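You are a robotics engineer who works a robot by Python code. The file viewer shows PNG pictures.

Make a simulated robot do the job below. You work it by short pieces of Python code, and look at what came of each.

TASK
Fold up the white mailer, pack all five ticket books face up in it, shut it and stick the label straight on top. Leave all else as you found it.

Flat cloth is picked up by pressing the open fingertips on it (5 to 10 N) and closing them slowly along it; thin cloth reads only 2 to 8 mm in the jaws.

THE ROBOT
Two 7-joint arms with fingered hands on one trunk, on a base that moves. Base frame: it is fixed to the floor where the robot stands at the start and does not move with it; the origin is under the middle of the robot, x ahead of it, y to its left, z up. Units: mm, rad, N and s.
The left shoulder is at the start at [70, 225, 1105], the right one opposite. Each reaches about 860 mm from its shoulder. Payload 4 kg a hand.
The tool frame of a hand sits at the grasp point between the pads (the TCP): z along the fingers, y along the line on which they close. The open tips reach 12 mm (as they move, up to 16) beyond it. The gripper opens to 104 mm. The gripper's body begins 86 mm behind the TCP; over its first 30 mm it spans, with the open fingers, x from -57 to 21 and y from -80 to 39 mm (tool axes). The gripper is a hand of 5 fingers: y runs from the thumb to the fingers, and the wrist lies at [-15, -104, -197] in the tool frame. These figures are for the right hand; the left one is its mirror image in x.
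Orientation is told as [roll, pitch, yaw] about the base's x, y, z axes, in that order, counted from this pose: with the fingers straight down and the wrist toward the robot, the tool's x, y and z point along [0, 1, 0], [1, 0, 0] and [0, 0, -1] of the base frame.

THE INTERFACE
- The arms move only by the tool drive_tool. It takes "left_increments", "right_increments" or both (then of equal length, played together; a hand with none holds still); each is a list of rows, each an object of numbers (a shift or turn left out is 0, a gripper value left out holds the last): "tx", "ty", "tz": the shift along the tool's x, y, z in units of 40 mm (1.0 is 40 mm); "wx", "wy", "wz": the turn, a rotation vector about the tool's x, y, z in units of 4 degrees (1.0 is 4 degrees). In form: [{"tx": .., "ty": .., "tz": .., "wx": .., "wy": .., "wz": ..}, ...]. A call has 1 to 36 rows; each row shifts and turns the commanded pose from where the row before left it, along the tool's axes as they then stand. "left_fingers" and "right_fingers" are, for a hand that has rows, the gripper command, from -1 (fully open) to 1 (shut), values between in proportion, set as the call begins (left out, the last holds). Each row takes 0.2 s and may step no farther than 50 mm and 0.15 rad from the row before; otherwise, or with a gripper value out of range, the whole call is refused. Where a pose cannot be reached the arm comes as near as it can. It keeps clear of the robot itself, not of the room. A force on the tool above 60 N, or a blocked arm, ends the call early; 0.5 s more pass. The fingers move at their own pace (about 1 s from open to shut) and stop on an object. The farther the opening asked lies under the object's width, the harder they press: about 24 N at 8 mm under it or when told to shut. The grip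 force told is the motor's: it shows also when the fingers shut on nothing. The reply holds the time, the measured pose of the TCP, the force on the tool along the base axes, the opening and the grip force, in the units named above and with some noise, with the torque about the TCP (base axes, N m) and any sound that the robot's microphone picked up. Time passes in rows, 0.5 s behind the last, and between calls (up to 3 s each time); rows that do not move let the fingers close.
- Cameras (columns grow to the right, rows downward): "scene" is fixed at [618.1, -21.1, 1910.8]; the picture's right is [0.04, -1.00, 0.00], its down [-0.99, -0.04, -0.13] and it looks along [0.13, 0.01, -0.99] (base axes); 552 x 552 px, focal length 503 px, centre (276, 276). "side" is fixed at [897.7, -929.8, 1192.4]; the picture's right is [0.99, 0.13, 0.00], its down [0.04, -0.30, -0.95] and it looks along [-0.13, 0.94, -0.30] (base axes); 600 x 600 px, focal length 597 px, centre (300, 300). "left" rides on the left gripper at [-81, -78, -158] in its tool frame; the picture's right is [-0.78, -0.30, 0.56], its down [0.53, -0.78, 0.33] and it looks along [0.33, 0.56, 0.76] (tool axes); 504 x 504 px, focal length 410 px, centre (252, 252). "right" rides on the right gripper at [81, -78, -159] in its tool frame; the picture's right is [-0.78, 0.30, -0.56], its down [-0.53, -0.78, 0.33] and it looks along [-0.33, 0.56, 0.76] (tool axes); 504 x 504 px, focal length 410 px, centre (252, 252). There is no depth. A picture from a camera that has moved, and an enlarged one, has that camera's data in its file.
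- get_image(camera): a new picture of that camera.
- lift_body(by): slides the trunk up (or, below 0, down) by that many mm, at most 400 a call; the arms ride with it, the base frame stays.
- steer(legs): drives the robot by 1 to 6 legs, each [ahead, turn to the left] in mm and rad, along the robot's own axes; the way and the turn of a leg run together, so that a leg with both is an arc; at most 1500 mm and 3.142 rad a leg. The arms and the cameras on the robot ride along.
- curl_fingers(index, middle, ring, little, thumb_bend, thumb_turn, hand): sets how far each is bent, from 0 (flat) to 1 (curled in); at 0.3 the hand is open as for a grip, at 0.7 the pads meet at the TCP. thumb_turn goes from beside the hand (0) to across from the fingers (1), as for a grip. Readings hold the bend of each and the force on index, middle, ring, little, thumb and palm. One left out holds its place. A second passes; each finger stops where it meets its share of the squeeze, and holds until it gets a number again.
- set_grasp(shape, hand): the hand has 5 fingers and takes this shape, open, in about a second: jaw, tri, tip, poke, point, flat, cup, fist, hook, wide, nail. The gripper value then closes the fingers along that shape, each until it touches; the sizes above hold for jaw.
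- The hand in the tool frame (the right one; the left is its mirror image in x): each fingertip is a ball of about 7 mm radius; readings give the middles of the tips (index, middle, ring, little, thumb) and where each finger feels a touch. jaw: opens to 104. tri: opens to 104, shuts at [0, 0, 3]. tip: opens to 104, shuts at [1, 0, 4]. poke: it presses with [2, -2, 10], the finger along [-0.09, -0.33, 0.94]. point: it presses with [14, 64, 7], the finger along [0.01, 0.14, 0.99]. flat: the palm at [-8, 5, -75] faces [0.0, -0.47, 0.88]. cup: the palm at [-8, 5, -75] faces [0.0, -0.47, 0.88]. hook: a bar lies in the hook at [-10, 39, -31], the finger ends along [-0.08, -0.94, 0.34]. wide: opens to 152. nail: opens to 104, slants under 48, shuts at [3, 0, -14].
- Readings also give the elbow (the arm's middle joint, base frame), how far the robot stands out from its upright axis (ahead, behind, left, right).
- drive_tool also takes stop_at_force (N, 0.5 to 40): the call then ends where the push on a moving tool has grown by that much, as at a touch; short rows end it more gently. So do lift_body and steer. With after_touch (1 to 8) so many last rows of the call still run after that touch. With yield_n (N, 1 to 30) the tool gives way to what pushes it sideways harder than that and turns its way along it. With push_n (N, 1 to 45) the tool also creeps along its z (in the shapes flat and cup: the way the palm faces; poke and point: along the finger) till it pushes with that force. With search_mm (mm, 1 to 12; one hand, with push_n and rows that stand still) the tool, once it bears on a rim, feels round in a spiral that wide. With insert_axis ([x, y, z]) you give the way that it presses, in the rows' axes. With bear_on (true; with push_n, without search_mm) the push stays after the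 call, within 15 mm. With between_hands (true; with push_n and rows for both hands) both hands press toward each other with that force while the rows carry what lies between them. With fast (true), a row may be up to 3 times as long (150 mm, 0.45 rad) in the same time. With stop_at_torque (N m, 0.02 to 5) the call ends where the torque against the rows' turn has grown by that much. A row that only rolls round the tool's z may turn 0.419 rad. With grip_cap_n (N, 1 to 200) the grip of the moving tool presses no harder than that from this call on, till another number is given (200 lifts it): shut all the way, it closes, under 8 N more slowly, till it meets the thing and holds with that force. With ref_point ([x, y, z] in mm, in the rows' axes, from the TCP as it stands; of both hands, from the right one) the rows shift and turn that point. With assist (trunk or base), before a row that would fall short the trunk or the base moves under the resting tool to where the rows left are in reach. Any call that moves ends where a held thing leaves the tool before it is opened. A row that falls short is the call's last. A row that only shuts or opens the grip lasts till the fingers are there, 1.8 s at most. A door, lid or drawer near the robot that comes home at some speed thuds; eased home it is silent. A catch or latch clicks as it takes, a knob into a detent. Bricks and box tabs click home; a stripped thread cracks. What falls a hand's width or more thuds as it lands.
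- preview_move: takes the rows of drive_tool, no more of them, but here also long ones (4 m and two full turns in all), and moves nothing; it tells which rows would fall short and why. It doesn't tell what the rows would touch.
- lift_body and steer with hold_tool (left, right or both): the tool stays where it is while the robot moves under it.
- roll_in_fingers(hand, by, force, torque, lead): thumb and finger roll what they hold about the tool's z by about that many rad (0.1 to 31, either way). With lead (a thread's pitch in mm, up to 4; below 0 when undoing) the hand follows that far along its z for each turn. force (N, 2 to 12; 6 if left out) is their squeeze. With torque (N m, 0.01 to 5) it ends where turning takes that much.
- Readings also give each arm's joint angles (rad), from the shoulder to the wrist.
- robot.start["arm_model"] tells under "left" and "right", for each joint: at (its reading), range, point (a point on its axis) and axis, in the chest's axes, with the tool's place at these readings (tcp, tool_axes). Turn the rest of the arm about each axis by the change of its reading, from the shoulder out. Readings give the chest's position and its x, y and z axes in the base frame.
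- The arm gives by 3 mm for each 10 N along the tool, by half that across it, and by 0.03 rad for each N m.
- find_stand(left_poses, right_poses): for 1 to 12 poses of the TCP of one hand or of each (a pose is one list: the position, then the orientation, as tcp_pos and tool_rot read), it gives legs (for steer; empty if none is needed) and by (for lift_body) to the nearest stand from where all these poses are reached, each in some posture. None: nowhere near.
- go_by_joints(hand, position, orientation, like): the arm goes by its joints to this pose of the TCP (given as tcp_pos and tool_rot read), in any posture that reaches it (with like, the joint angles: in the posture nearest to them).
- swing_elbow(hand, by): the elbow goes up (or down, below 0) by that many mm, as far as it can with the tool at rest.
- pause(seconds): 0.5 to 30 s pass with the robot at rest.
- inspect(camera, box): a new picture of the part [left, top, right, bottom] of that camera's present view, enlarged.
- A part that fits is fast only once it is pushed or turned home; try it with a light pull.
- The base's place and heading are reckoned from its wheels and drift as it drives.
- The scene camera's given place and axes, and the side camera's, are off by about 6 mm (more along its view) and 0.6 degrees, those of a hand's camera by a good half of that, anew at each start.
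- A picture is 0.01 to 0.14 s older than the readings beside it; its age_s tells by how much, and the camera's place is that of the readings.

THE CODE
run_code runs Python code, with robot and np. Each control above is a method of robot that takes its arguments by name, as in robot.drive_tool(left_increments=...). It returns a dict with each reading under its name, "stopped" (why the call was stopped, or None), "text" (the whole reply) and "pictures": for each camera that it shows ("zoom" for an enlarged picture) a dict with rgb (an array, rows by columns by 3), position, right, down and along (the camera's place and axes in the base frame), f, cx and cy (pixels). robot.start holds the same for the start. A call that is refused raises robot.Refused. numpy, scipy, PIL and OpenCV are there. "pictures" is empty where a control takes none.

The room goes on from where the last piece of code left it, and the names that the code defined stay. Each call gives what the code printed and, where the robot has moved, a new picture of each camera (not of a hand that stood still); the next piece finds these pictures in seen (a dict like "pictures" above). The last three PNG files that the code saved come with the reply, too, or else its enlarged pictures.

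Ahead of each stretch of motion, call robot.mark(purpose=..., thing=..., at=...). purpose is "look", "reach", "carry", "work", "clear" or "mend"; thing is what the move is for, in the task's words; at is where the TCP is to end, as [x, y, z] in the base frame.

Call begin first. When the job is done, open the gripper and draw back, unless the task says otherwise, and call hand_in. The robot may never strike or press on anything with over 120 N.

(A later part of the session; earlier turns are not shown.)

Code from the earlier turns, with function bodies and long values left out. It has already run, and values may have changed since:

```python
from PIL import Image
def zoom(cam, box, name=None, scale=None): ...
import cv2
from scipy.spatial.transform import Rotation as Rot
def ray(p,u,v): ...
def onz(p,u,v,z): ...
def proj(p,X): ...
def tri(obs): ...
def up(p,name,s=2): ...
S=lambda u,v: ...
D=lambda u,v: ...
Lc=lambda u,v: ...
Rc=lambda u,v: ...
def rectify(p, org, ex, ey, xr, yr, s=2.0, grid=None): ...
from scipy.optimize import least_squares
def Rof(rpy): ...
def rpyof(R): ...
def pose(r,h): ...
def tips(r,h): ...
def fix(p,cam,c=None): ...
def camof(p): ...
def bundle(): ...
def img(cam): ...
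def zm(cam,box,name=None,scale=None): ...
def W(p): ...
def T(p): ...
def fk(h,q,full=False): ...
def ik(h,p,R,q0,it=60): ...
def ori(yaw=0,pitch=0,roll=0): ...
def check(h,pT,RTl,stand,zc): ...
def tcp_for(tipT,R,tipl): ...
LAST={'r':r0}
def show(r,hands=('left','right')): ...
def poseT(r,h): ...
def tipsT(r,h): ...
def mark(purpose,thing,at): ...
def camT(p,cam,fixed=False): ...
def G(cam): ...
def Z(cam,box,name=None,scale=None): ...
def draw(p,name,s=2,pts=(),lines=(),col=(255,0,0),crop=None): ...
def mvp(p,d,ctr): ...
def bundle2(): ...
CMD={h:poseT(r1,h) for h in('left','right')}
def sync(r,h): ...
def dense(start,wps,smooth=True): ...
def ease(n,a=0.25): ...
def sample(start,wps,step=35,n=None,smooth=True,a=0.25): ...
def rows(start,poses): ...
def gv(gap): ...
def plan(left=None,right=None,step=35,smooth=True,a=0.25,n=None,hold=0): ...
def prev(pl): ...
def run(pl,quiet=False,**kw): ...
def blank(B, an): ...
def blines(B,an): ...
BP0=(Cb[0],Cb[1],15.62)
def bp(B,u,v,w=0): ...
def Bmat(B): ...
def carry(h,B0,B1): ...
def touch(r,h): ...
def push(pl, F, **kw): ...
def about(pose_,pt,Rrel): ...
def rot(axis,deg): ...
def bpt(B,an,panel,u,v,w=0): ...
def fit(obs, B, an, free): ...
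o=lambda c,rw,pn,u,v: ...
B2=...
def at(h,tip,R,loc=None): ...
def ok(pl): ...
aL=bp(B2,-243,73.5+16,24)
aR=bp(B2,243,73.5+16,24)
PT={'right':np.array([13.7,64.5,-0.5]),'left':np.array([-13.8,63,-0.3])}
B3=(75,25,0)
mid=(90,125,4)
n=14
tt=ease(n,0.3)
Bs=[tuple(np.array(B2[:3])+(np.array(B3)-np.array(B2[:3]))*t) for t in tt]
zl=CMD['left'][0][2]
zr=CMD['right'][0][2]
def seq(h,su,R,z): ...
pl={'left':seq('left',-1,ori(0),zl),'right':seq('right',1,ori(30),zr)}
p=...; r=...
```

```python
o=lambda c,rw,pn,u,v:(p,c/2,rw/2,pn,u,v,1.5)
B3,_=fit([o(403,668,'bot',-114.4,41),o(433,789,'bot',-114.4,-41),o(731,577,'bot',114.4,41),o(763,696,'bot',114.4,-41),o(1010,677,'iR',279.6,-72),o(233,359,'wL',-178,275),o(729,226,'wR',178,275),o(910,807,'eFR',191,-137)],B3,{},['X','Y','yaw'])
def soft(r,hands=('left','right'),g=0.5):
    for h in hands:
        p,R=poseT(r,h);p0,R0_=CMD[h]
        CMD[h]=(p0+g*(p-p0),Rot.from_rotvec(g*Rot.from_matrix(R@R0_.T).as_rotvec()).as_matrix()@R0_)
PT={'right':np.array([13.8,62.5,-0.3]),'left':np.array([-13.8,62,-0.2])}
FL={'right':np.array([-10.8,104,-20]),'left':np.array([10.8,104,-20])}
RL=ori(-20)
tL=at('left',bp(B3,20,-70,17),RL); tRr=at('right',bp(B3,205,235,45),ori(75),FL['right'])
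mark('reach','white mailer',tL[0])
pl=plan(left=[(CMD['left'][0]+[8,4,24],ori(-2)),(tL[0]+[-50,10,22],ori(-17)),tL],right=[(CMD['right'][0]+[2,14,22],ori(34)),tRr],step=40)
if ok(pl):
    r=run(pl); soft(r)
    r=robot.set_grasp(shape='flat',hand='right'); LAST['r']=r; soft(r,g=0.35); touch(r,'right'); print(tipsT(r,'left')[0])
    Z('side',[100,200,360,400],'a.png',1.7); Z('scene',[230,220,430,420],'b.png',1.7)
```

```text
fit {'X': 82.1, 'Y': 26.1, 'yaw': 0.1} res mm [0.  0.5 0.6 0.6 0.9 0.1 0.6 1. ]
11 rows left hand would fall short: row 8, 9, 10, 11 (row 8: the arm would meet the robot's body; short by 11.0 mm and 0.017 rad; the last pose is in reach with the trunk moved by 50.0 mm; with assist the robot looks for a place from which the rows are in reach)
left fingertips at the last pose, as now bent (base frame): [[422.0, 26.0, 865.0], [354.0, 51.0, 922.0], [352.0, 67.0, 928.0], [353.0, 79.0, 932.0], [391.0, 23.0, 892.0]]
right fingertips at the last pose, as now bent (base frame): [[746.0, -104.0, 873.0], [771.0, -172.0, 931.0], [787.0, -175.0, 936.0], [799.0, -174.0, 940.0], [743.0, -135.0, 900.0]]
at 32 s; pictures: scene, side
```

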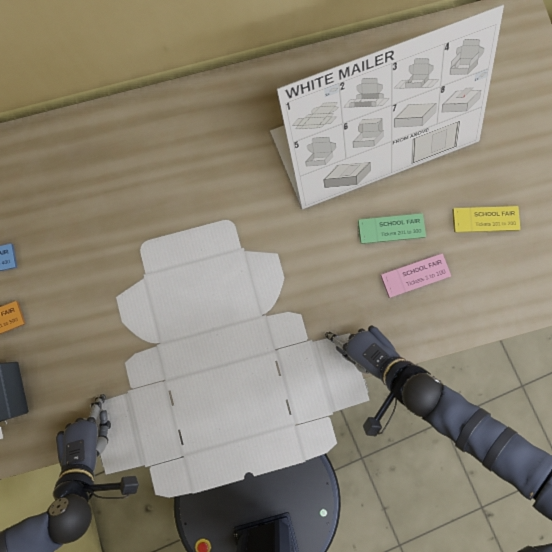

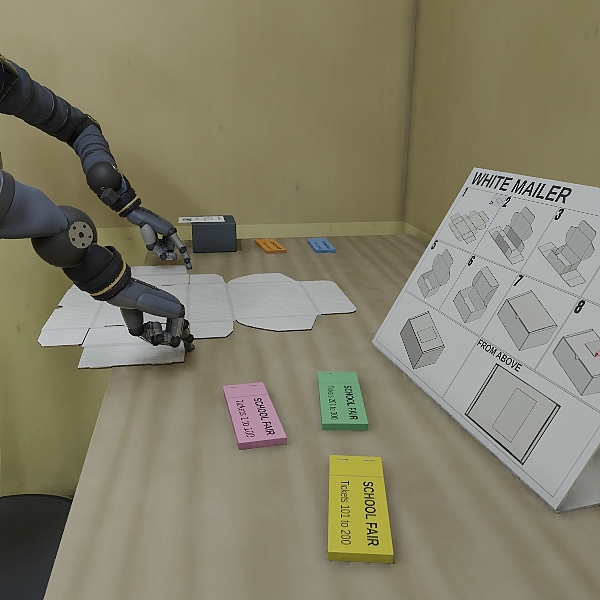

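```python
RL=ori(-55)
tL=at('left',bp(B3,10,-70,17),RL)
pl=plan(left=[(CMD['left'][0]+[8,2,24],ori(-4)),(tL[0]+[-40,15,20],ori(-45)),tL],right=[(CMD['right'][0]+[2,14,22],ori(34)),tRr],step=40)
if ok(pl):
    mark('reach','white mailer',tL[0])
    r=run(pl); soft(r)
    r=robot.set_grasp(shape='flat',hand='right'); LAST['r']=r; soft(r,g=0.35); touch(r,'right'); print(tipsT(r,'left')[0])
    Z('side',[100,200,360,400],'a.png',1.7); Z('scene',[230,220,430,420],'b.png',1.7)
```

```text
9 rows ok
L t=34.5 p[ 32.1 -67.8  13.8] ypr[-54.9   0.    0.4] F[-0.2 -0.  -0.2] gap 0.1 ff[0.0, 0.1, 0.0, 0.1, 0.0, 0.0] q[0.95, 0.55, -1.8, 2.31, 0.27, -1.16, 1.0] elb[-362.4  -44.9  232.6]
R t=34.5 p[384.2 224.1  21.2] ypr[74.8  0.2  0.2] F[-0.  -0.1 -0.1] gap 96.1 ff[0.0, 0.1, 0.0, 0.0, 0.0, 0.0] q[1.01, 0.88, -1.16, 0.96, 1.96, -1.21, -1.46] elb[488.8 -93.2 296.1]
  > left joints allow a turn about the tool's z of: [0.873, -1.047]
  > right joints allow a turn about the tool's z of: [4.189, -0.698]
   off [-1.4  0.3 -3. ] [0.3 0.2 0.1]
   off [-0.3  0.  -3.8] [-0.2  0.3 -0.2]
  touch [None, None, None, None, None] tips [[10.6, 95.6, -23.3], [-10.5, 103.3, -16.7], [-33.2, 90.8, -16.5], [-56.4, 64.5, -25.8], [41.8, 56.3, -47.4]]
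[ 91.9 -43.7  12.9]
at 35 s; pictures: scene, right, left, side, a.png, b.png
```

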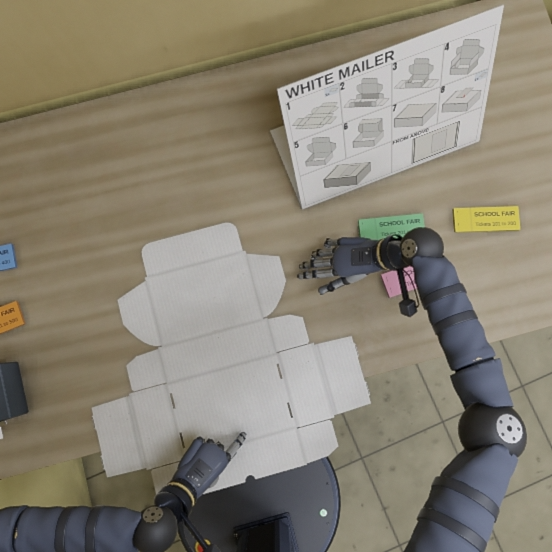

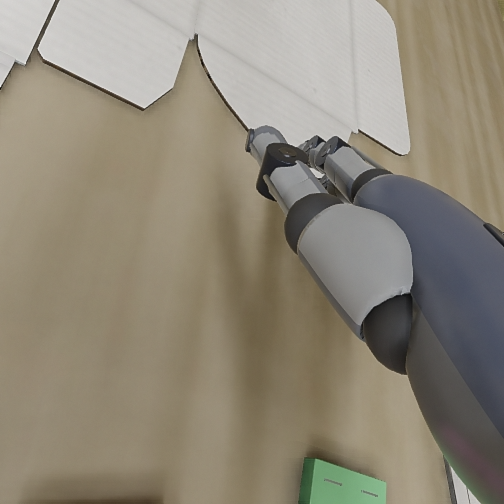

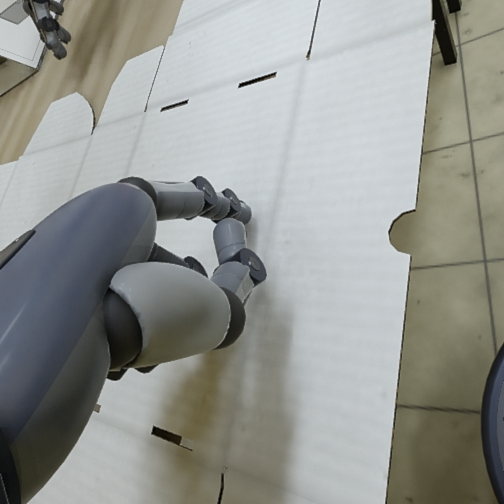

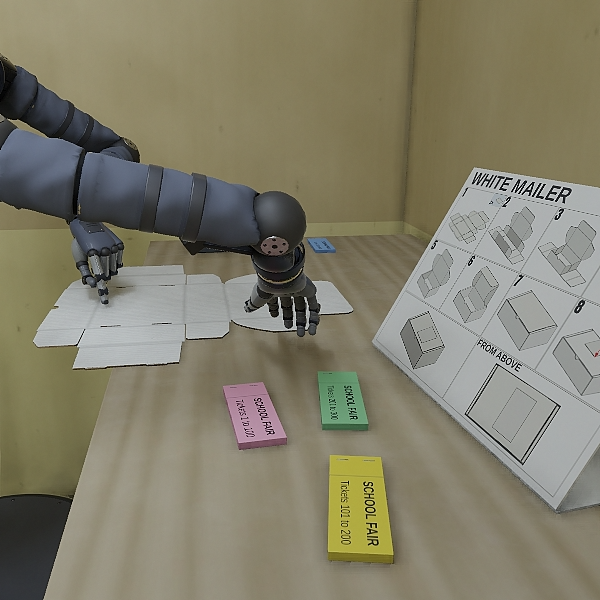

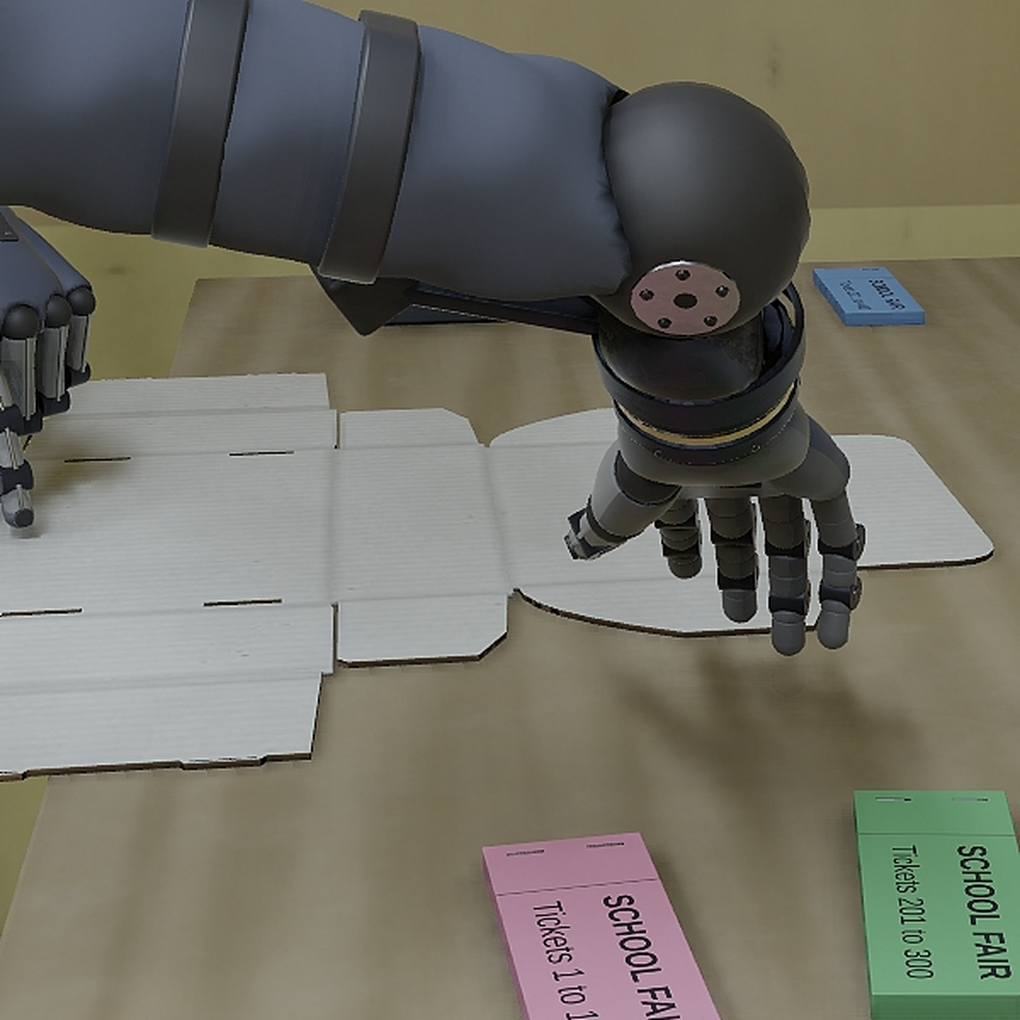

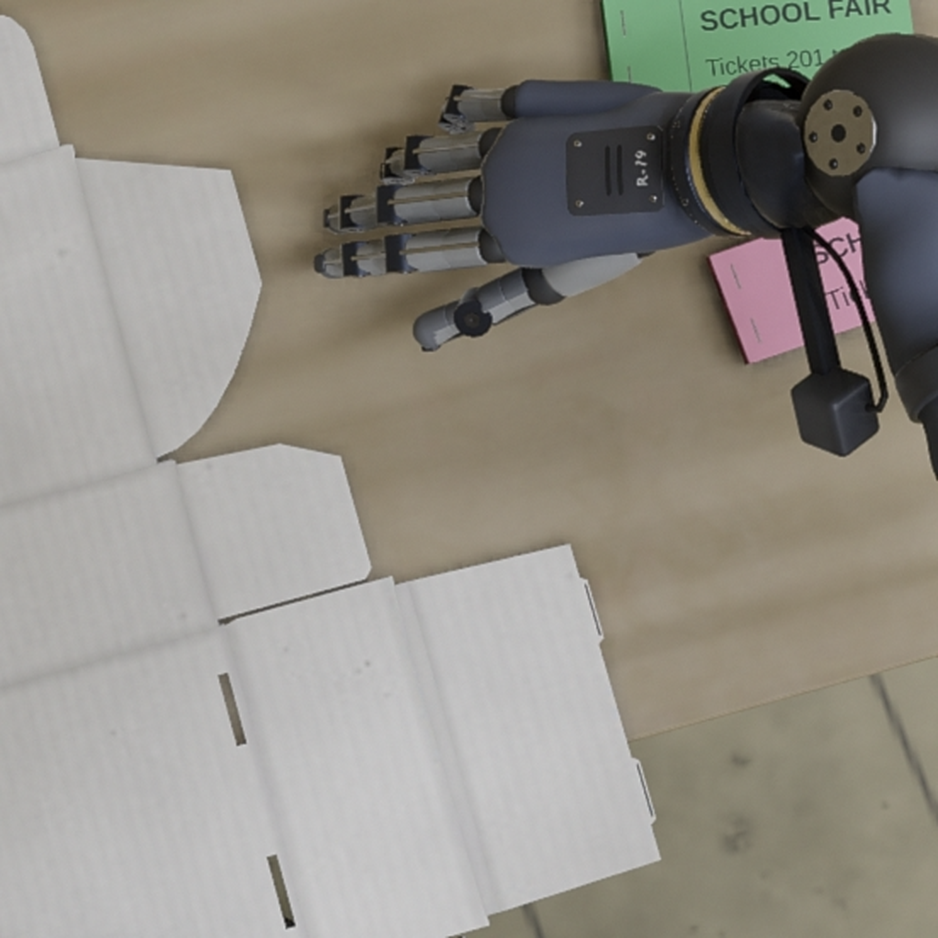

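```python
pq=Z('scene',[230,220,430,420])
o=lambda c,rw,pn,u,v:(pq,c/1.7,rw/1.7,pn,u,v,1.5)
B4,_=fit([o(232,709,'bot',114.4,41),o(281,892,'bot',114.4,-41),o(661,860,'iR',279.6,-72),o(570,544,'iR',279.6,72),o(231,170,'wR',178,275),o(342,456,'eBR',191,137)],B3,{},['X','Y','yaw'])
soft(r,g=0.5)
t0=CMD['left'][0]+CMD['left'][1]@PT['left']; print(t0)
tc=np.array([t0[0],t0[1],9.0])
wps=[at('left',rot([1,0,0],a)@tc,RL) for a in(0,6,12,18)]
mark('work','white mailer',wps[-1][0])
pl=plan(left=wps,step=4,hold=2)
if ok(pl):
    r=run(pl); touch(r,'left'); print(r['right_fingertips']); soft(r,['right'],0.3)
    p=Z('side',[20,200,400,420]); draw(p,'a.png',1.8,lines=blines(list(B4[:3])+[18],{}))
```

```text
fit {'X': 83.3, 'Y': 19.7, 'yaw': 0.0} res mm [0.2 0.1 0.5 0.3 0.4 0.9]
[ 91.2 -43.4  14.5]
8 rows ok
L t=37.2 p[ 33.2 -67.1  -4.6] ypr[-55.    0.3  -0.3] F[ 0.1 -0.3  1.6] gap 0.1 ff[2.4, 0.1, 0.0, 0.0, 0.0, 0.0] q[0.92, 0.55, -1.82, 2.26, 0.23, -1.1, 1.0] elb[-358.8  -53.8  224.2]
  > left joints allow a turn about the tool's z of: [1.047, -1.571]
   off [0.7 1.2 0.4] [-0.1 -0.4 -0. ]
  touch [[3.9, 6.4, 3.7], None, None, None, None] tips [[-14.7, 62.5, 0.9], [8.8, -7.0, -57.0], [25.2, -9.5, -63.3], [36.8, -9.8, -66.9], [-18.0, 30.3, -27.2]]
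[[11.6, 96.9, -25.0], [-11.0, 107.4, -19.7], [-32.7, 96.7, -24.3], [-55.4, 74.6, -37.2], [39.6, 56.6, -47.6]]
at 37 s; pictures: scene, left, side, a.png
```

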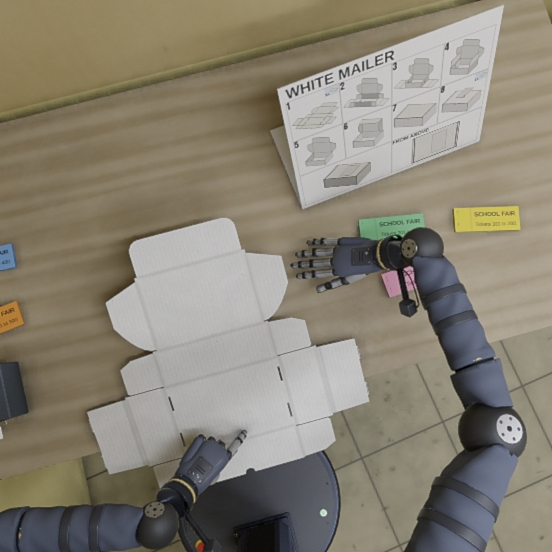

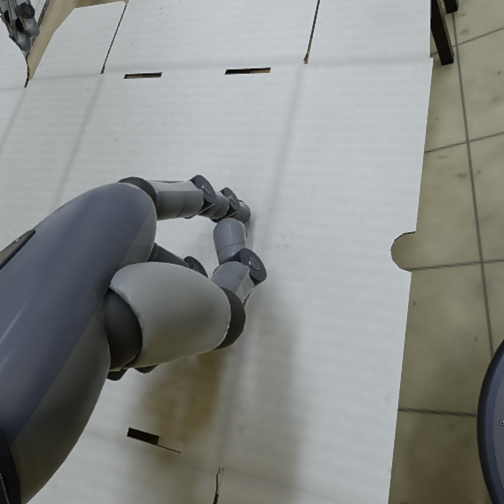

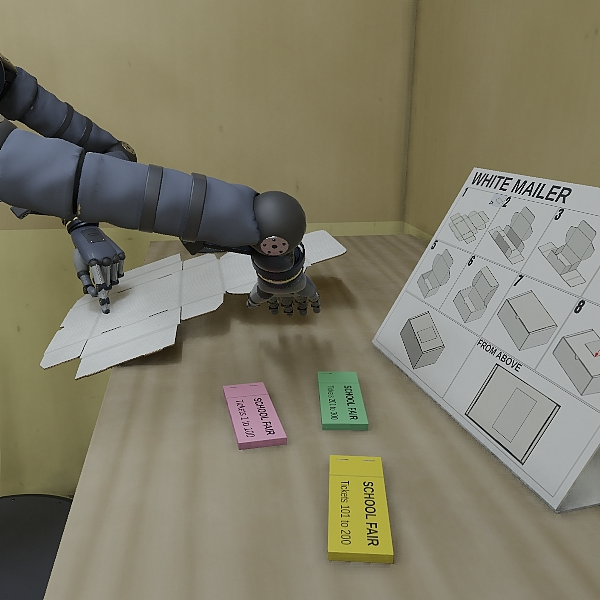

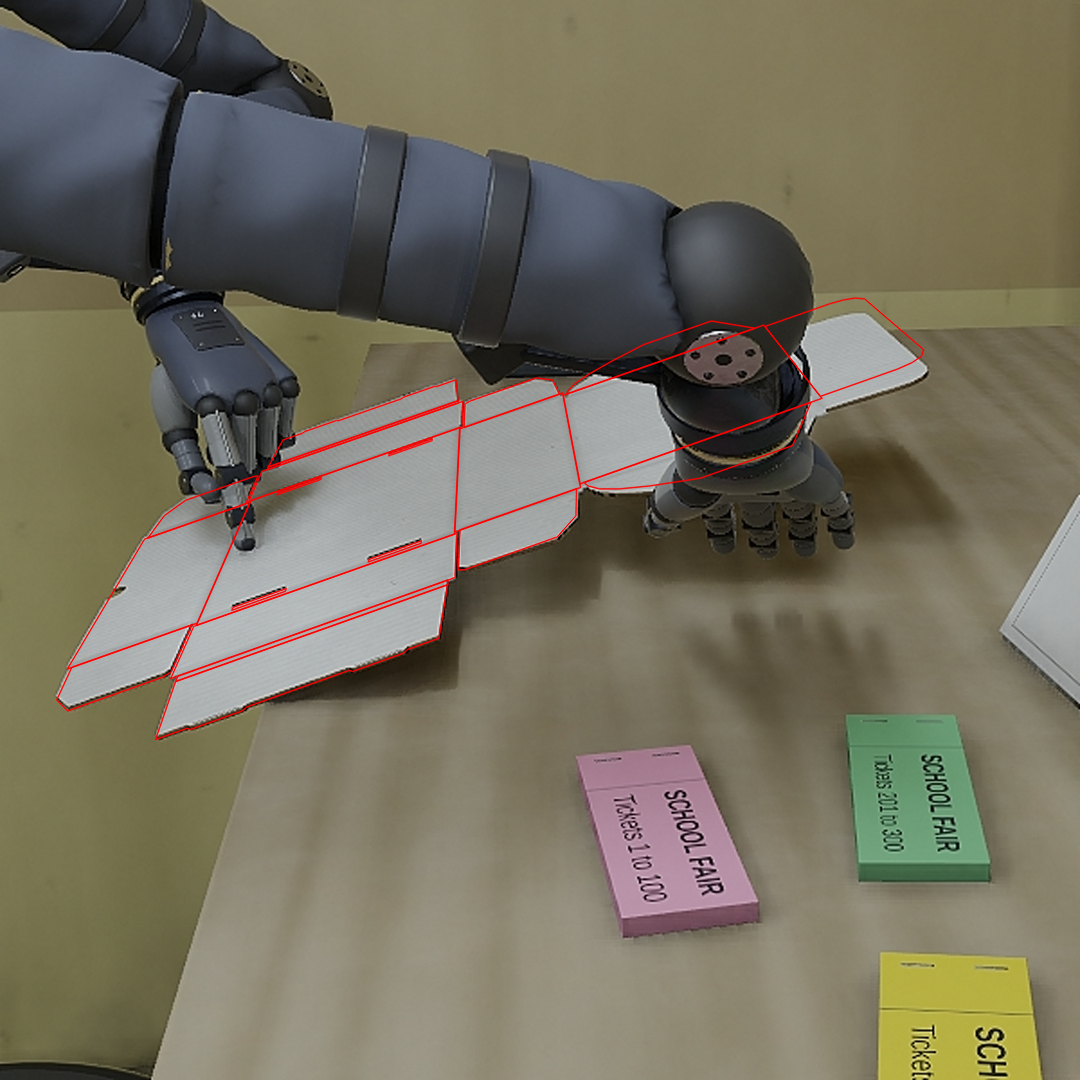

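```python
MCP=np.array([[12,23,-81.5],[-9,27,-84],[-29,21,-81],[-47,12,-77]],float)
LEN=np.array([[49.5,26,16],[55,29,17],[51,27,16.5],[39,21,15]],float)
CMC=np.array([6,-42,-94.6])
def chain(base,tip,L,out):
    d=tip-base;D=np.linalg.norm(d);e=d/D;n=out-e*(out@e);n/=np.linalg.norm(n)
    def pts_(a):
        ang=np.array([0,-a,-1.85*a]);return np.cumsum(np.stack([L*np.cos(ang),L*np.sin(ang)],1),0)
    lo,hi=0,1.9
    for _ in range(22):
        m=(lo+hi)/2
        if np.linalg.norm(pts_(m)[-1])>D: lo=m
        else: hi=m
    P=pts_(lo);t=-np.arctan2(P[-1,1],P[-1,0]);P=P@np.array([[np.cos(t),np.sin(t)],[-np.sin(t),np.cos(t)]])*D/np.linalg.norm(P[-1])
    return [base]+[base+e*a+n*b for a,b in P]
def hand(h,ft):
    ft=np.array(ft,float).copy()
    if h=='left': ft[:,0]*=-1
    S=[]
    def cap(a,b,ra,rb,nm,k=None):
        k=k or max(2,int(np.linalg.norm(np.array(b)-a)/7))
        for t in np.linspace(0,1,k+1)[1:]: S.append((np.array(a)+(np.array(b,float)-a)*t,ra+(rb-ra)*t,nm))
    for i,nm in enumerate('IMRL'):
        d=ft[i]-MCP[i]; J=chain(MCP[i],ft[i],LEN[i],np.array([0,d[2],-d[1]]))
        rr=[9,8,7.2,6.5] if i<3 else [8.5,7.5,6.5,6]
        S.append((J[0],rr[0],nm+'0'))
        for k in range(3): cap(J[k],J[k+1],rr[k],rr[k+1],nm+str(k+1))
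        cap(MCP[i]+[0,-6,-4],np.array([MCP[i][0]*0.55-7,-58,-122]),12,19,'palm')
    side=ft[4][0]>28
    J=chain(CMC,ft[4],np.array([45,37,23.]),np.array([1.,0,0]) if side else np.array([0,-1.,0.3]))
    cap(J[0],(J[0]+J[1])/2,14,17,'T1');cap((J[0]+J[1])/2,J[1],17,12,'T1');cap(J[1],J[2],11,9,'T2');cap(J[2],J[3],9,8,'T3')
    cap(np.array([-15,-68,-149.]),[-15,-104,-197],40,46,'wrist',4); S.append((np.array([92,-88,-172.]),28,'cam')); cap(np.array([20,-90,-178.]),[80,-88,-172],9,9,'cam')
    P=np.array([s[0] for s in S])
    if h=='left': P[:,0]*=-1
    return P,np.array([s[1] for s in S]),[s[2] for s in S]
def pdist(Q,poly):
    # distance of points to a planar polygon
    a=poly[0];e1_=poly[1]-a;e1_/=np.linalg.norm(e1_);n=np.cross(e1_,poly[-1]-a);n/=np.linalg.norm(n);e2_=np.cross(n,e1_)
    B_=np.array([e1_,e2_]).T;p2=(poly-a)@B_;q2=(Q-a)@B_;hh=(Q-a)@n
    A=p2;Bq=np.roll(p2,-1,0);d=Bq-A
    t=np.clip(((q2[:,None]-A)*d).sum(-1)/(d*d).sum(-1),0,1);de=np.linalg.norm(q2[:,None]-(A+t[...,None]*d),axis=-1).min(1)
    c=((A[:,1]>q2[:,None,1])!=(Bq[:,1]>q2[:,None,1]))&(q2[:,None,0]<d[:,0]*(q2[:,None,1]-A[:,1])/np.where(d[:,1]==0,1e-9,d[:,1])+A[:,0])
    return np.hypot(np.where(c.sum(1)%2==1,0,de),hh)
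def clear(H,ps,B,an,lim=10,table=True):
    P,rad,nm=H;Q=ps[0]+P@ps[1].T;out=[];Pl,Ms=blank(B,an)
    for k,poly in Pl.items():
        if k[0]=='s': continue
        d=pdist(Q,poly)-rad-1.5;i=d.argmin()
        if d[i]<lim: l=np.linalg.inv(Ms[k])@np.r_[Q[i],1]; out.append((round(float(d[i]),1),k,nm[i],[int(round(x)) for x in l[:3]]))
    if table:
        d=np.hypot(np.maximum(0,-Q[:,1]),np.maximum(0,np.maximum(Q[:,2],-30-Q[:,2])))-rad;i=d.argmin()
        if d[i]<lim: out.append((round(float(d[i]),1),'table',nm[i]))
    return sorted(out)
def hdraw(p,H,ps,name,s=1.8,lines=()):
    im=draw(p,None,s,lines=lines);P,rad,nm=H;Q=ps[0]+P@ps[1].T
    for q,rr in zip(Q,rad):
        u,v=proj(p,q)[0]*s;cv2.circle(im,(int(u),int(v)),int(rr*p['f']*s/((q-p['position'])@p['along'])),(0,200,0),1,cv2.LINE_AA)
    Image.fromarray(im).save(name)
FLAT=np.array(r['right_fingertips']); HF=hand('right',FLAT); HPL=hand('left',r['left_fingertips'])
hdraw(Z('scene',[270,210,450,390]),HF,poseT(r,'right'),'a.png')
hdraw(Z('side',[20,170,200,350]),HPL,poseT(r,'left'),'b.png')
o=lambda c,rw,pn,u,v:(p,c/1.8,rw/1.8,pn,u,v,1.5)
TH_=FLAT[4]
def lidpose(phi,yaw,pitch,u=122,rr=115,B=B4,gap=0):
    R=ori(yaw,pitch);an={'B':phi};Ms=blank(B,an)[1];n=-Ms['lid'][:3,2]
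    tip=(Ms['lid']@np.array([u,77.5+rr,-30,1]))[:3];ps=at('right',tip,R,TH_)
    for _ in range(8):
        c=[x for x in clear(HF,ps,B,an,99,False) if x[1] in('lid','wR','B','eBR','tuck')][0][0]; ps=(ps[0]-n*(c-gap),R)
    return ps
for phi,yaw,pit in[(20,70,28),(30,75,28),(45,85,25),(60,90,20),(75,95,15),(90,97,10),(105,97,10),(125,97,10)]:
    ps=lidpose(phi,yaw,pit);print(phi,ps[0],clear(HF,ps,B4,{'B':phi}),check('right',ps[0],ps[1],(15,-355,0),1255)[:26])
```

```text
20 [244.8 239.7 -45.9] [(0.0, 'wR', 'I0', [174, 207, -10]), (1.9, 'table', 'T1')] err 0 0.00 margin 0.71 q [
30 [242.2 235.6 -22.9] [(-0.0, 'wR', 'I0', [173, 212, -10]), (9.5, 'lid', 'T3', [122, 192, -15])] err 0 0.00 margin 0.64 q [
45 [239.8 222.    9. ] [(0.0, 'wR', 'T3', [122, 193, -10]), (5.3, 'lid', 'T3', [122, 193, -10])] err 0 0.00 margin 0.55 q [
60 [242.2 202.6  32.3] [(-0.0, 'wR', 'T3', [122, 192, -9]), (5.3, 'lid', 'T3', [122, 192, -9])] err 0 0.00 margin 0.56 q [
75 [244.  179.3  49.5] [(0.0, 'wR', 'T3', [122, 192, -10]), (5.3, 'lid', 'T3', [122, 192, -10])] err 0 0.00 margin 0.57 q [
90 [247.6 151.8  59.8] [(-0.0, 'wR', 'T3', [122, 193, -10]), (5.3, 'lid', 'T3', [122, 193, -10])] err 0 0.00 margin 0.62 q [
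105 [247.6 121.7  58.3] [(-0.0, 'wR', 'T3', [122, 193, -9]), (5.3, 'lid', 'T3', [122, 193, -9])] err 0 0.00 margin 0.66 q [
125 [247.6  84.2  44.4] [(0.0, 'wR', 'T3', [122, 192, -10]), (5.3, 'lid', 'T3', [122, 192, -10])] err 0 0.00 margin 0.72 q [
at 37 s; pictures: a.png, b.png
```

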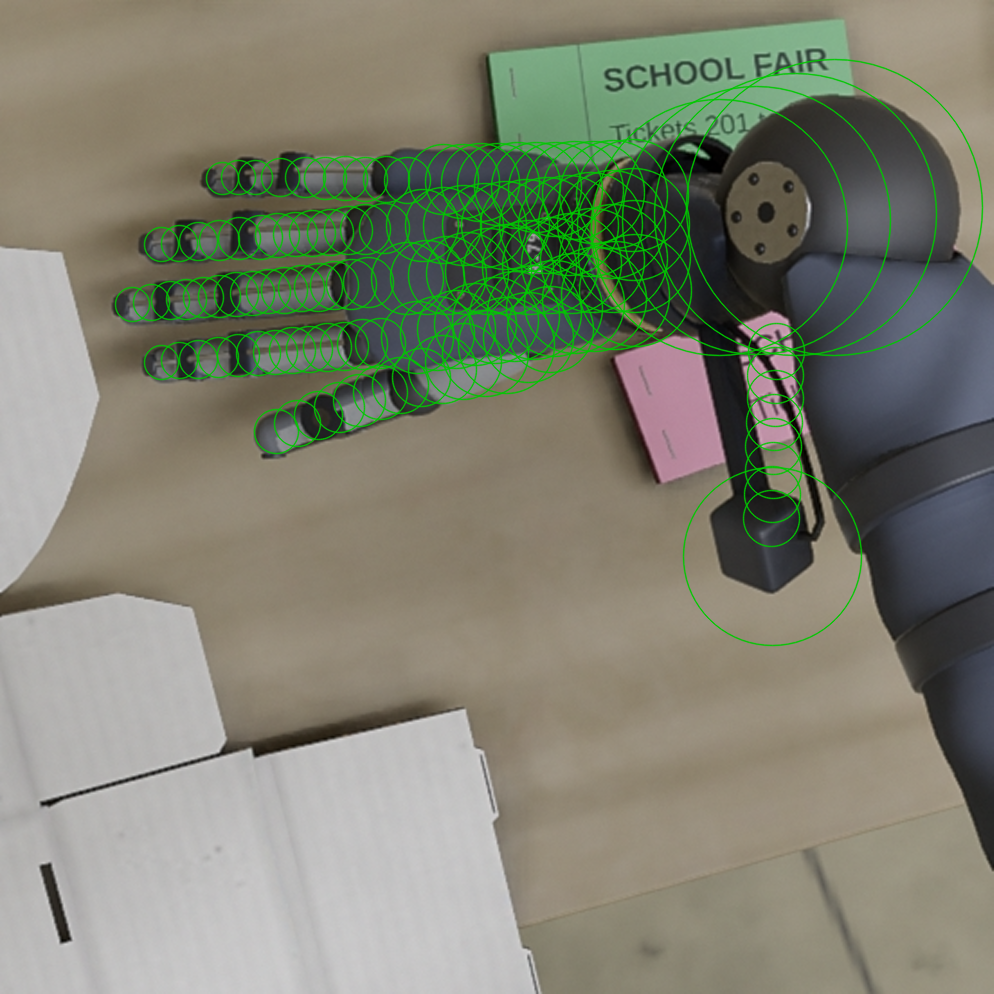

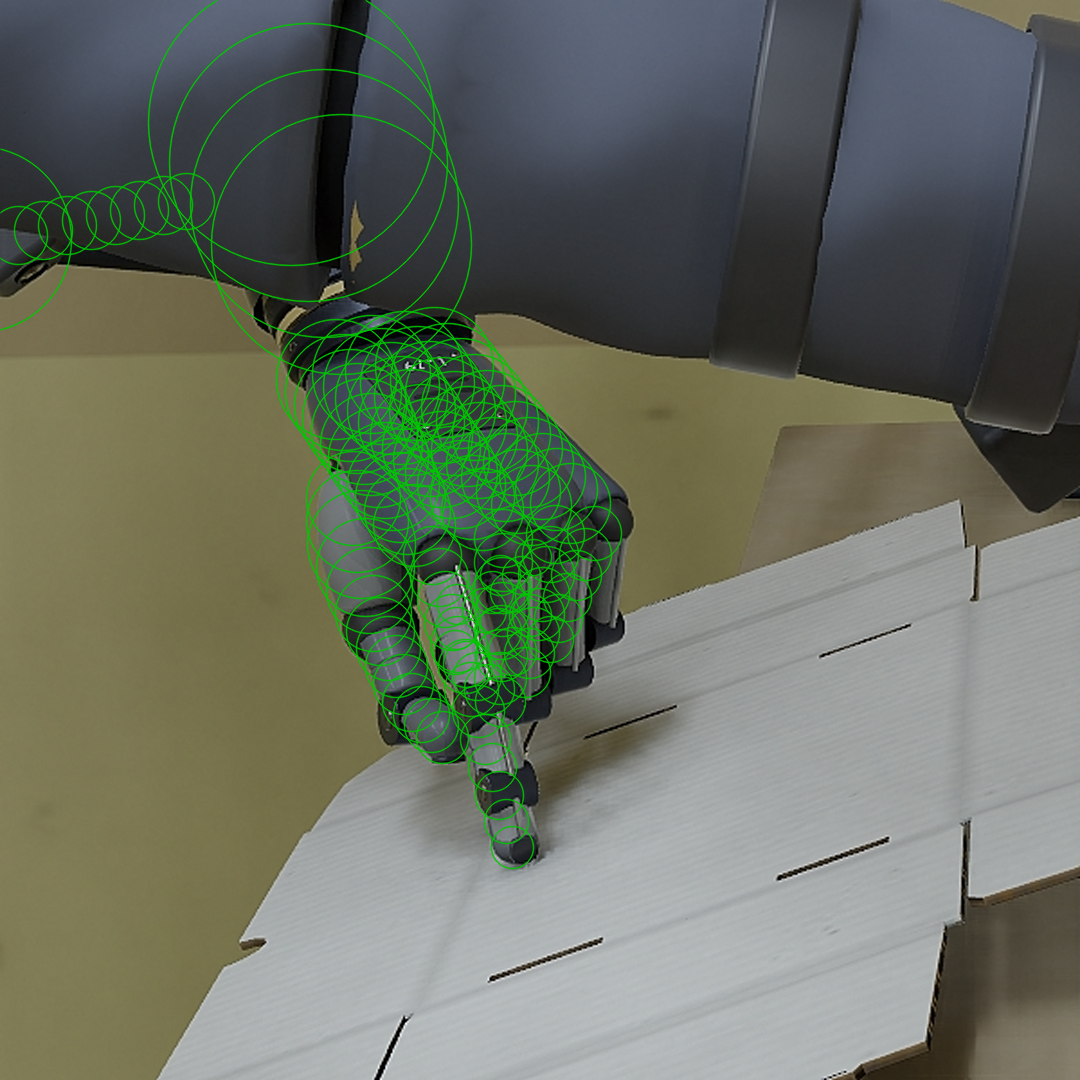

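```python
def lidpose(phi,R,u=118,rr=140,B=B4,gap=0,an=None):
    an=an or {'B':phi};Ms=blank(B,an)[1];n=-Ms['lid'][:3,2]
    tip=(Ms['lid']@np.array([u,77.5+rr,-30,1]))[:3];ps=at('right',tip,R,TH_)
    for _ in range(6):
        c=[x for x in clear(HF,ps,B,an,99,False) if x[1] in('lid','wR','B','eBR','tuck')][0][0]; ps=(ps[0]-n*(c-gap),R)
    return ps
Bt=list(B4[:3])+[18]; ant={'B':-1.2,'lid':-0.8}
Rin=ori(68,30,14)
pin=lidpose(0,Rin,B=Bt,an=ant,gap=4); print(pin[0],clear(HF,pin,Bt,ant,15),check('right',*pin,(15,-355,0),1255)[:26])
for phi,R in[(27,Rin),(35,ori(72,30,14)),(45,ori(78,27,12)),(60,ori(86,22,8)),(75,ori(92,16,4)),(90,ori(95,10)),(105,ori(95,10)),(125,ori(95,10))]:
    ps=lidpose(phi,R);print(phi,ps[0],clear(HF,ps,B4,{'B':phi},15),check('right',ps[0],ps[1],(15,-355,0),1255)[:26])
fw=pin[1]@np.array([0,0.87,0.5]);fw[2]=0;fw/=np.linalg.norm(fw)
pre=(pin[0]-fw*105+[0,0,0],Rin)
pl=plan(right=[pre,pin],step=28)
for ps in pl['right']: print(ps[0],clear(HF,ps,Bt,ant,14))
ok(pl)
```

```text
[231.  248.4 -23.2] [(4.0, 'wR', 'palm', [184, 232, -17]), (10.3, 'lid', 'T3', [118, 218, -18])] err 0 0.00 margin 0.26 q [
27 [231.  244.1 -21.5] [(-0.0, 'wR', 'palm', [184, 232, -13]), (3.9, 'lid', 'T3', [118, 218, -11])] err 0 0.00 margin 0.38 q [
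35 [229.7 236.4  -2.6] [(0.0, 'wR', 'T3', [118, 218, -10]), (2.5, 'lid', 'T3', [118, 218, -10])] err 0 0.00 margin 0.46 q [
45 [232.3 225.9  19.3] [(-0.0, 'wR', 'T3', [118, 218, -9]), (2.5, 'lid', 'T3', [118, 218, -9])] err 0 0.00 margin 0.46 q [
60 [236.2 205.7  48. ] [(-0.0, 'wR', 'T3', [118, 218, -9]), (2.5, 'lid', 'T3', [118, 218, -9])] err 0 0.00 margin 0.48 q [
75 [240.6 180.2  70.4] [(0.0, 'wR', 'T3', [118, 218, -10]), (2.5, 'lid', 'T3', [118, 218, -10])] err 0 0.00 margin 0.54 q [
90 [245.1 150.3  84.8] [(-0.0, 'wR', 'T3', [118, 218, -9]), (2.5, 'lid', 'T3', [118, 218, -9])] err 0 0.00 margin 0.63 q [
105 [245.2 113.8  82.5] [(-0.0, 'wR', 'T3', [118, 217, -9]), (2.5, 'lid', 'T3', [118, 217, -9])] err 0 0.00 margin 0.68 q [
125 [245.2  68.3  64.9] [(0.0, 'wR', 'T3', [118, 217, -10]), (2.5, 'lid', 'T3', [118, 217, -10])] err 0 0.00 margin 0.75 q [
[383.6 223.4  16.1] []
[380.3 222.5   6.3] []
[372.6 221.7  -4.8] []
[362.  221.3 -13.8] []
[349.4 221.1 -20.2] []
[335.5 221.1 -23.1] []
[319.2 222.6 -23.2] []
[296.5 228.1 -23.2] [(11.8, 'wR', 'T3', [183, 198, -13])]
[268.9 236.4 -23.2] [(5.6, 'wR', 'T3', [156, 206, -15])]
[244.7 244.1 -23.2] [(6.7, 'wR', 'I0', [184, 231, -16])]
[231.  248.4 -23.2] [(4.0, 'wR', 'palm', [184, 232, -17]), (10.3, 'lid', 'T3', [118, 217, -18])]
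11 rows right hand would fall short: row 6 (row 6: the arm is stretched; short by 12.0 mm and 0.087 rad; another posture of the arm reaches the last pose; with assist the robot looks for a place from which the rows are in reach)
right fingertips at the last pose, as now bent (base frame): [[740.0, 58.0, 898.0], [762.0, 71.0, 894.0], [784.0, 61.0, 888.0], [807.0, 36.0, 884.0], [714.0, 12.0, 903.0]]
at 37 s; pictures: scene, side
```

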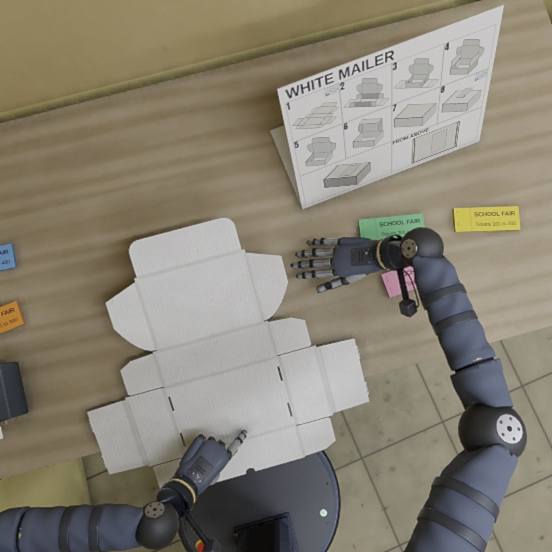

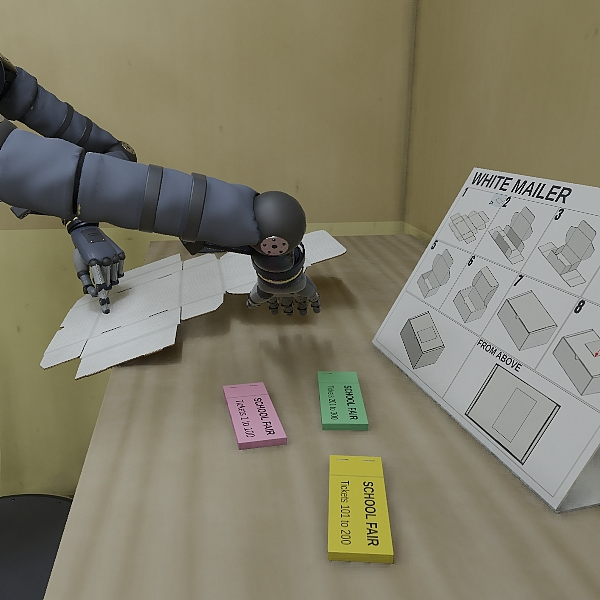

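```python
Rin=ori(62,31,14)
pin=lidpose(0,Rin,B=Bt,an=ant,gap=4,rr=138); 
fw=pin[1]@np.array([0,0.87,0.5]);fw[2]=0;fw/=np.linalg.norm(fw)
pre=(pin[0]-fw*100+[0,0,0],ori(62,29,12))
pl=plan(right=[pre,pin],step=28)
for ps in pl['right']: print(ps[0],clear(HF,ps,Bt,ant,25)[:4])
if ok(pl):
    mark('reach','white mailer',pin[0])
    r=run(pl); soft(r,['right'],0.3); touch(r,'right')
    Z('side',[20,180,400,420],'a.png',1.8)
```

```text
[382.2 220.2  15.2] []
[376.1 214.6   3.6] []
[365.6 210.7  -8.4] []
[352.2 208.8 -17.6] []
[336.8 208.2 -23.3] [(22.4, 'wR', 'I3', [189, 215, -28])]
[320.1 208.4 -24.7] [(16.5, 'wR', 'I2', [186, 216, -23]), (22.8, 'table', 'T1')]
[298.4 214.  -24.7] [(12.1, 'wR', 'I2', [181, 216, -21]), (21.9, 'table', 'T1')]
[271.5 225.  -24.7] [(4.8, 'wR', 'T3', [157, 197, -14]), (21.1, 'table', 'T1'), (24.8, 'lid', 'I3', [124, 237, -30])]
[245.7 237.1 -24.7] [(6.0, 'wR', 'I1', [179, 223, -16]), (17.8, 'lid', 'T3', [132, 209, -17]), (20.3, 'table', 'T1')]
[231.4 244.1 -24.7] [(4.0, 'wR', 'palm', [185, 223, -17]), (10.9, 'lid', 'T3', [118, 216, -19]), (20.0, 'table', 'T1')]
10 rows ok
R t=39.7 p[231.4 244.8 -23.6] ypr[61.9 30.3 13.6] F[-0.4  0.2  0.6] gap 96.1 ff[0.0, 0.0, 0.1, 0.0, 0.0, 0.0] q[0.8, 0.56, -0.93, 0.66, 2.36, -1.18, -1.64] elb[406.1 -72.6 216.3]
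  > right joints allow a turn about the tool's z of: [0.873, -0.175]
   off [0.  0.7 1.1] [-0.  -0.8 -0.3]
  touch [None, None, None, None, None] tips [[11.6, 96.9, -25.0], [-11.0, 107.4, -19.7], [-32.7, 96.7, -24.3], [-55.4, 74.6, -37.2], [40.3, 56.3, -47.5]]
at 40 s; pictures: scene, right, left, side, a.png
```

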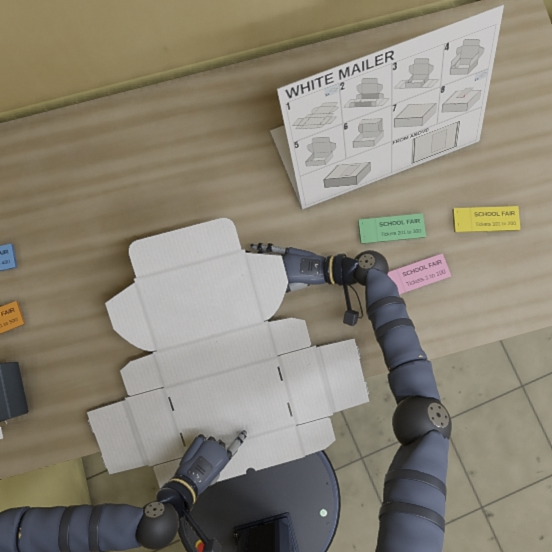

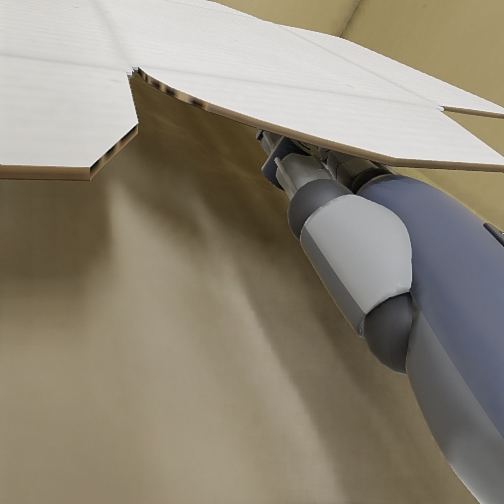

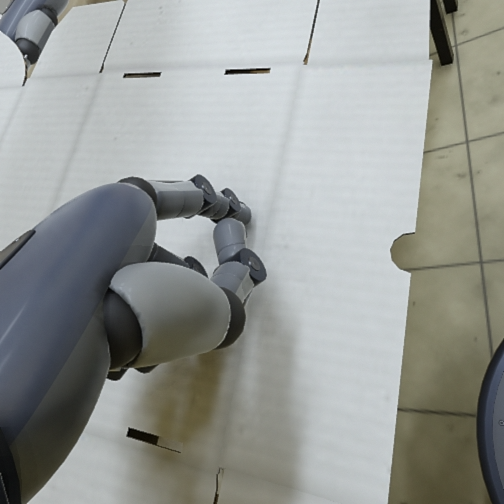

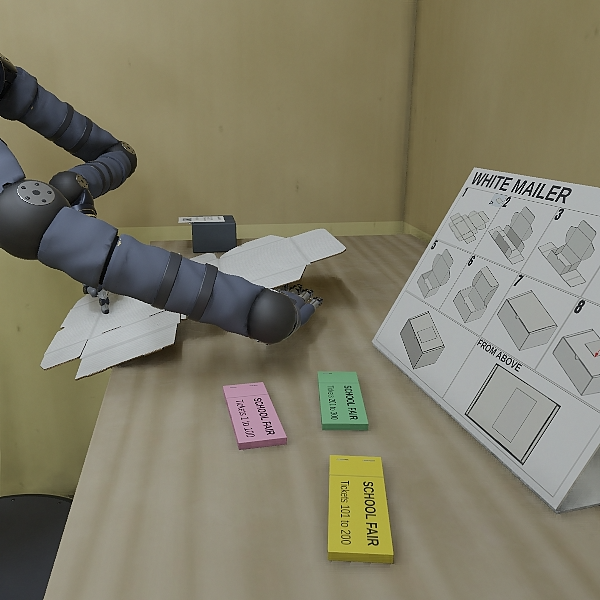

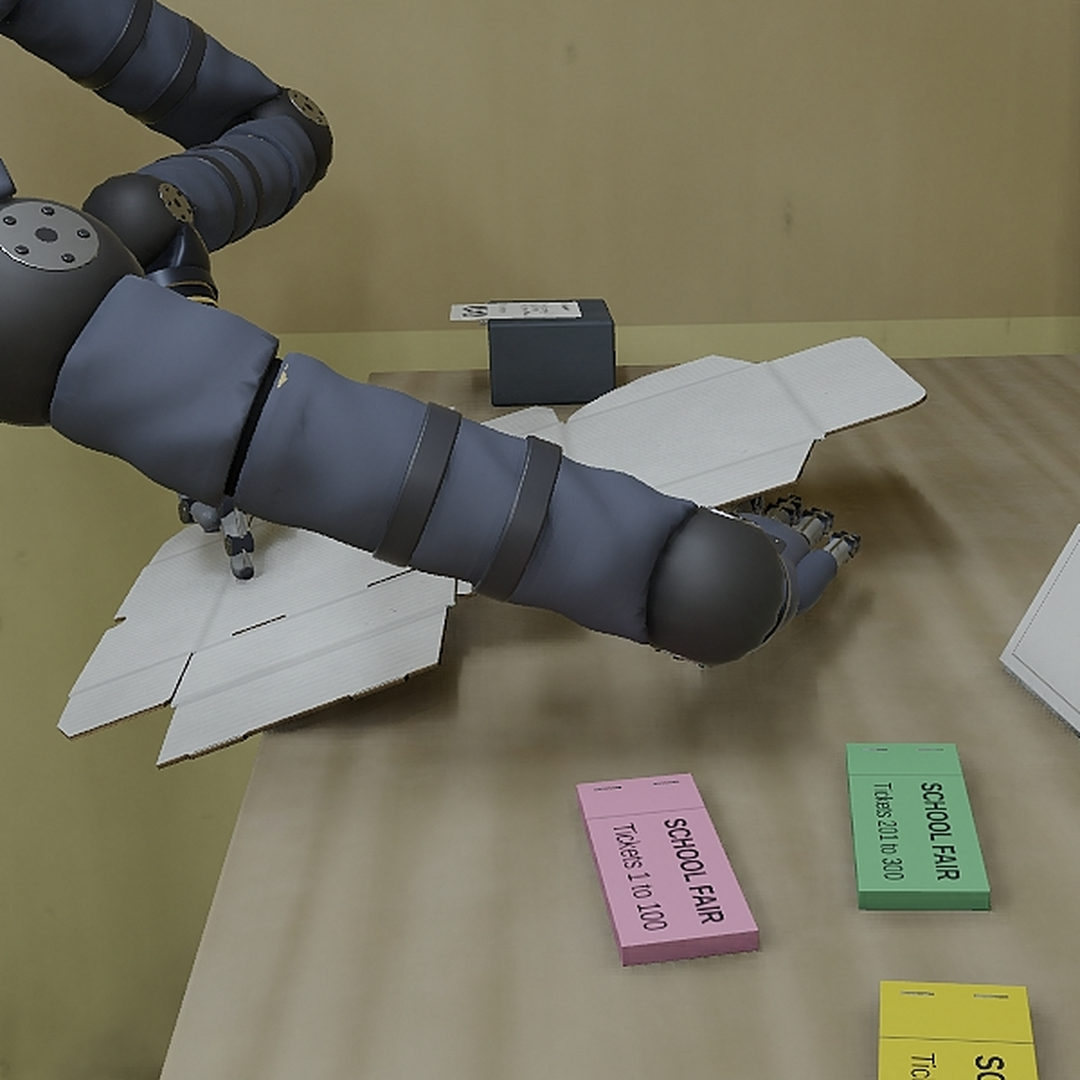

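```python
Rin2=ori(64,36,17)
pin2=lidpose(0,Rin2,B=Bt,an=ant,gap=0.5,rr=138); print(pin2[0],clear(HF,pin2,Bt,ant,20)[:4])
RL=ori(-20); tl=lambda v,w,R=RL,u=10:at('left',bp(B4,u,v,w),R)
t0=CMD['left'][0]+CMD['left'][1]@PT['left']; print(t0)
wl=[at('left',t0+[0,3,12],ori(-52)),tl(0,33,ori(-36)),tl(45,43),tl(53,36)]
pl=plan(left=wl,right=[pin2],step=26)
for ps in pl['left']: print(clear(HPL,ps,Bt,ant,25)[:2])
if ok(pl):
    mark('work','white mailer',tl(54,7)[0])
    r=run(pl); soft(r,['left'],0.4)
    pl=plan(left=[tl(54,6.5)],step=5,hold=3)
    r=run(pl); show(r,['right']); touch(r,'left'); touch(r,'right')
    p=Z('side',[20,150,400,420]); draw(p,'a.png',1.8,lines=blines(B4,{'B':30}))
```

```text
[222.8 243.3 -18.5] [(0.5, 'wR', 'T3', [118, 216, -10]), (2.9, 'lid', 'T3', [118, 216, -10]), (15.0, 'table', 'palm')]
[ 91.2 -44.   -4.8]
[(9.7, 'bot', 'I3', [9, -57, 18]), (19.3, 'F', 'I3', [9, -57, 18])]
[(16.2, 'bot', 'I3', [10, -35, 24]), (23.3, 'table', 'I3')]
[(15.6, 'bot', 'I3', [11, -5, 24]), (22.0, 'table', 'I3')]
[(14.5, 'bot', 'I3', [12, 18, 23])]
[(14.1, 'bot', 'I3', [13, 35, 22])]
[(11.1, 'bot', 'I3', [12, 52, 19]), (23.7, 'B', 'I3', [12, 52, 19])]
[(1.2, 'bot', 'I3', [11, 60, 9]), (11.4, 'B', 'I3', [11, 60, 9])]
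7 rows ok
L t=41.6 p[59.8 19.4 36.9] ypr[-20.1  -0.3  -0.2] F[ 0.4  0.2 -0.5] gap 0.0 ff[0.0, 0.0, 0.0, 0.0, 0.1, 0.0] q[0.89, 0.33, -1.57, 2.11, 0.27, -1.56, 1.35] elb[-295.7  -32.1  206.6]
R t=41.6 p[222.5 244.6 -19.2] ypr[64.4 36.1 16.6] F[-0.2 -0.8 -0.8] gap 96.1 ff[0.1, 0.0, 0.0, 0.0, 0.4, 0.1] q[0.89, 0.42, -0.91, 0.31, 2.39, -1.43, -1.79] elb[359.4 -37.3 222.5]
  > left joints allow a turn about the tool's z of: [4.363, -0.524]
  > right joints allow a turn about the tool's z of: [1.047, 0.0]
   off [0.7 0.2 1.1] [-0.4 -0.1 -0.1]
   off [-0.2  1.3 -0.7] [ 0.3 -0.   0.2]
L t=44.1 p[59.8 21.7  8.8] ypr[-19.8   1.   -0.4] F[0.4 1.2 7.7] gap 0.0 ff[6.9, 0.1, 0.0, 0.1, 0.0, 0.1] q[0.84, 0.35, -1.61, 2.06, 0.18, -1.5, 1.36] elb[-299.4  -45.7  195.5]
  > left joints allow a turn about the tool's z of: [1.222, -0.698]
   off [0.7 1.5 2.5] [ 0.8 -0.7  0.2]
R t=44.1 p[222.2 244.8 -19.7] ypr[64.4 35.8 16.4] F[-0.3 -0.1 -2. ] gap 96.1 ff[0.0, 0.0, 0.0, 0.0, 2.7, 0.1] q[0.89, 0.42, -0.91, 0.31, 2.39, -1.43, -1.79] elb[364.5 -42.2 220.9]
  > left joints allow a turn about the tool's z of: [1.222, -0.698]
  touch [[0.8, 2.7, 5.8], None, None, None, None] tips [[-14.2, 63.9, -1.3], [8.8, -7.0, -57.0], [25.2, -9.5, -63.3], [36.8, -9.8, -66.9], [-18.0, 30.3, -27.2]]
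  touch [None, None, None, None, [8.5, 5.1, -2.0]] tips [[11.6, 96.9, -25.0], [-11.0, 107.4, -19.7], [-32.7, 96.7, -24.3], [-55.4, 74.6, -37.2], [40.9, 56.0, -46.7]]
at 44 s; pictures: scene, right, left, side, a.png
```

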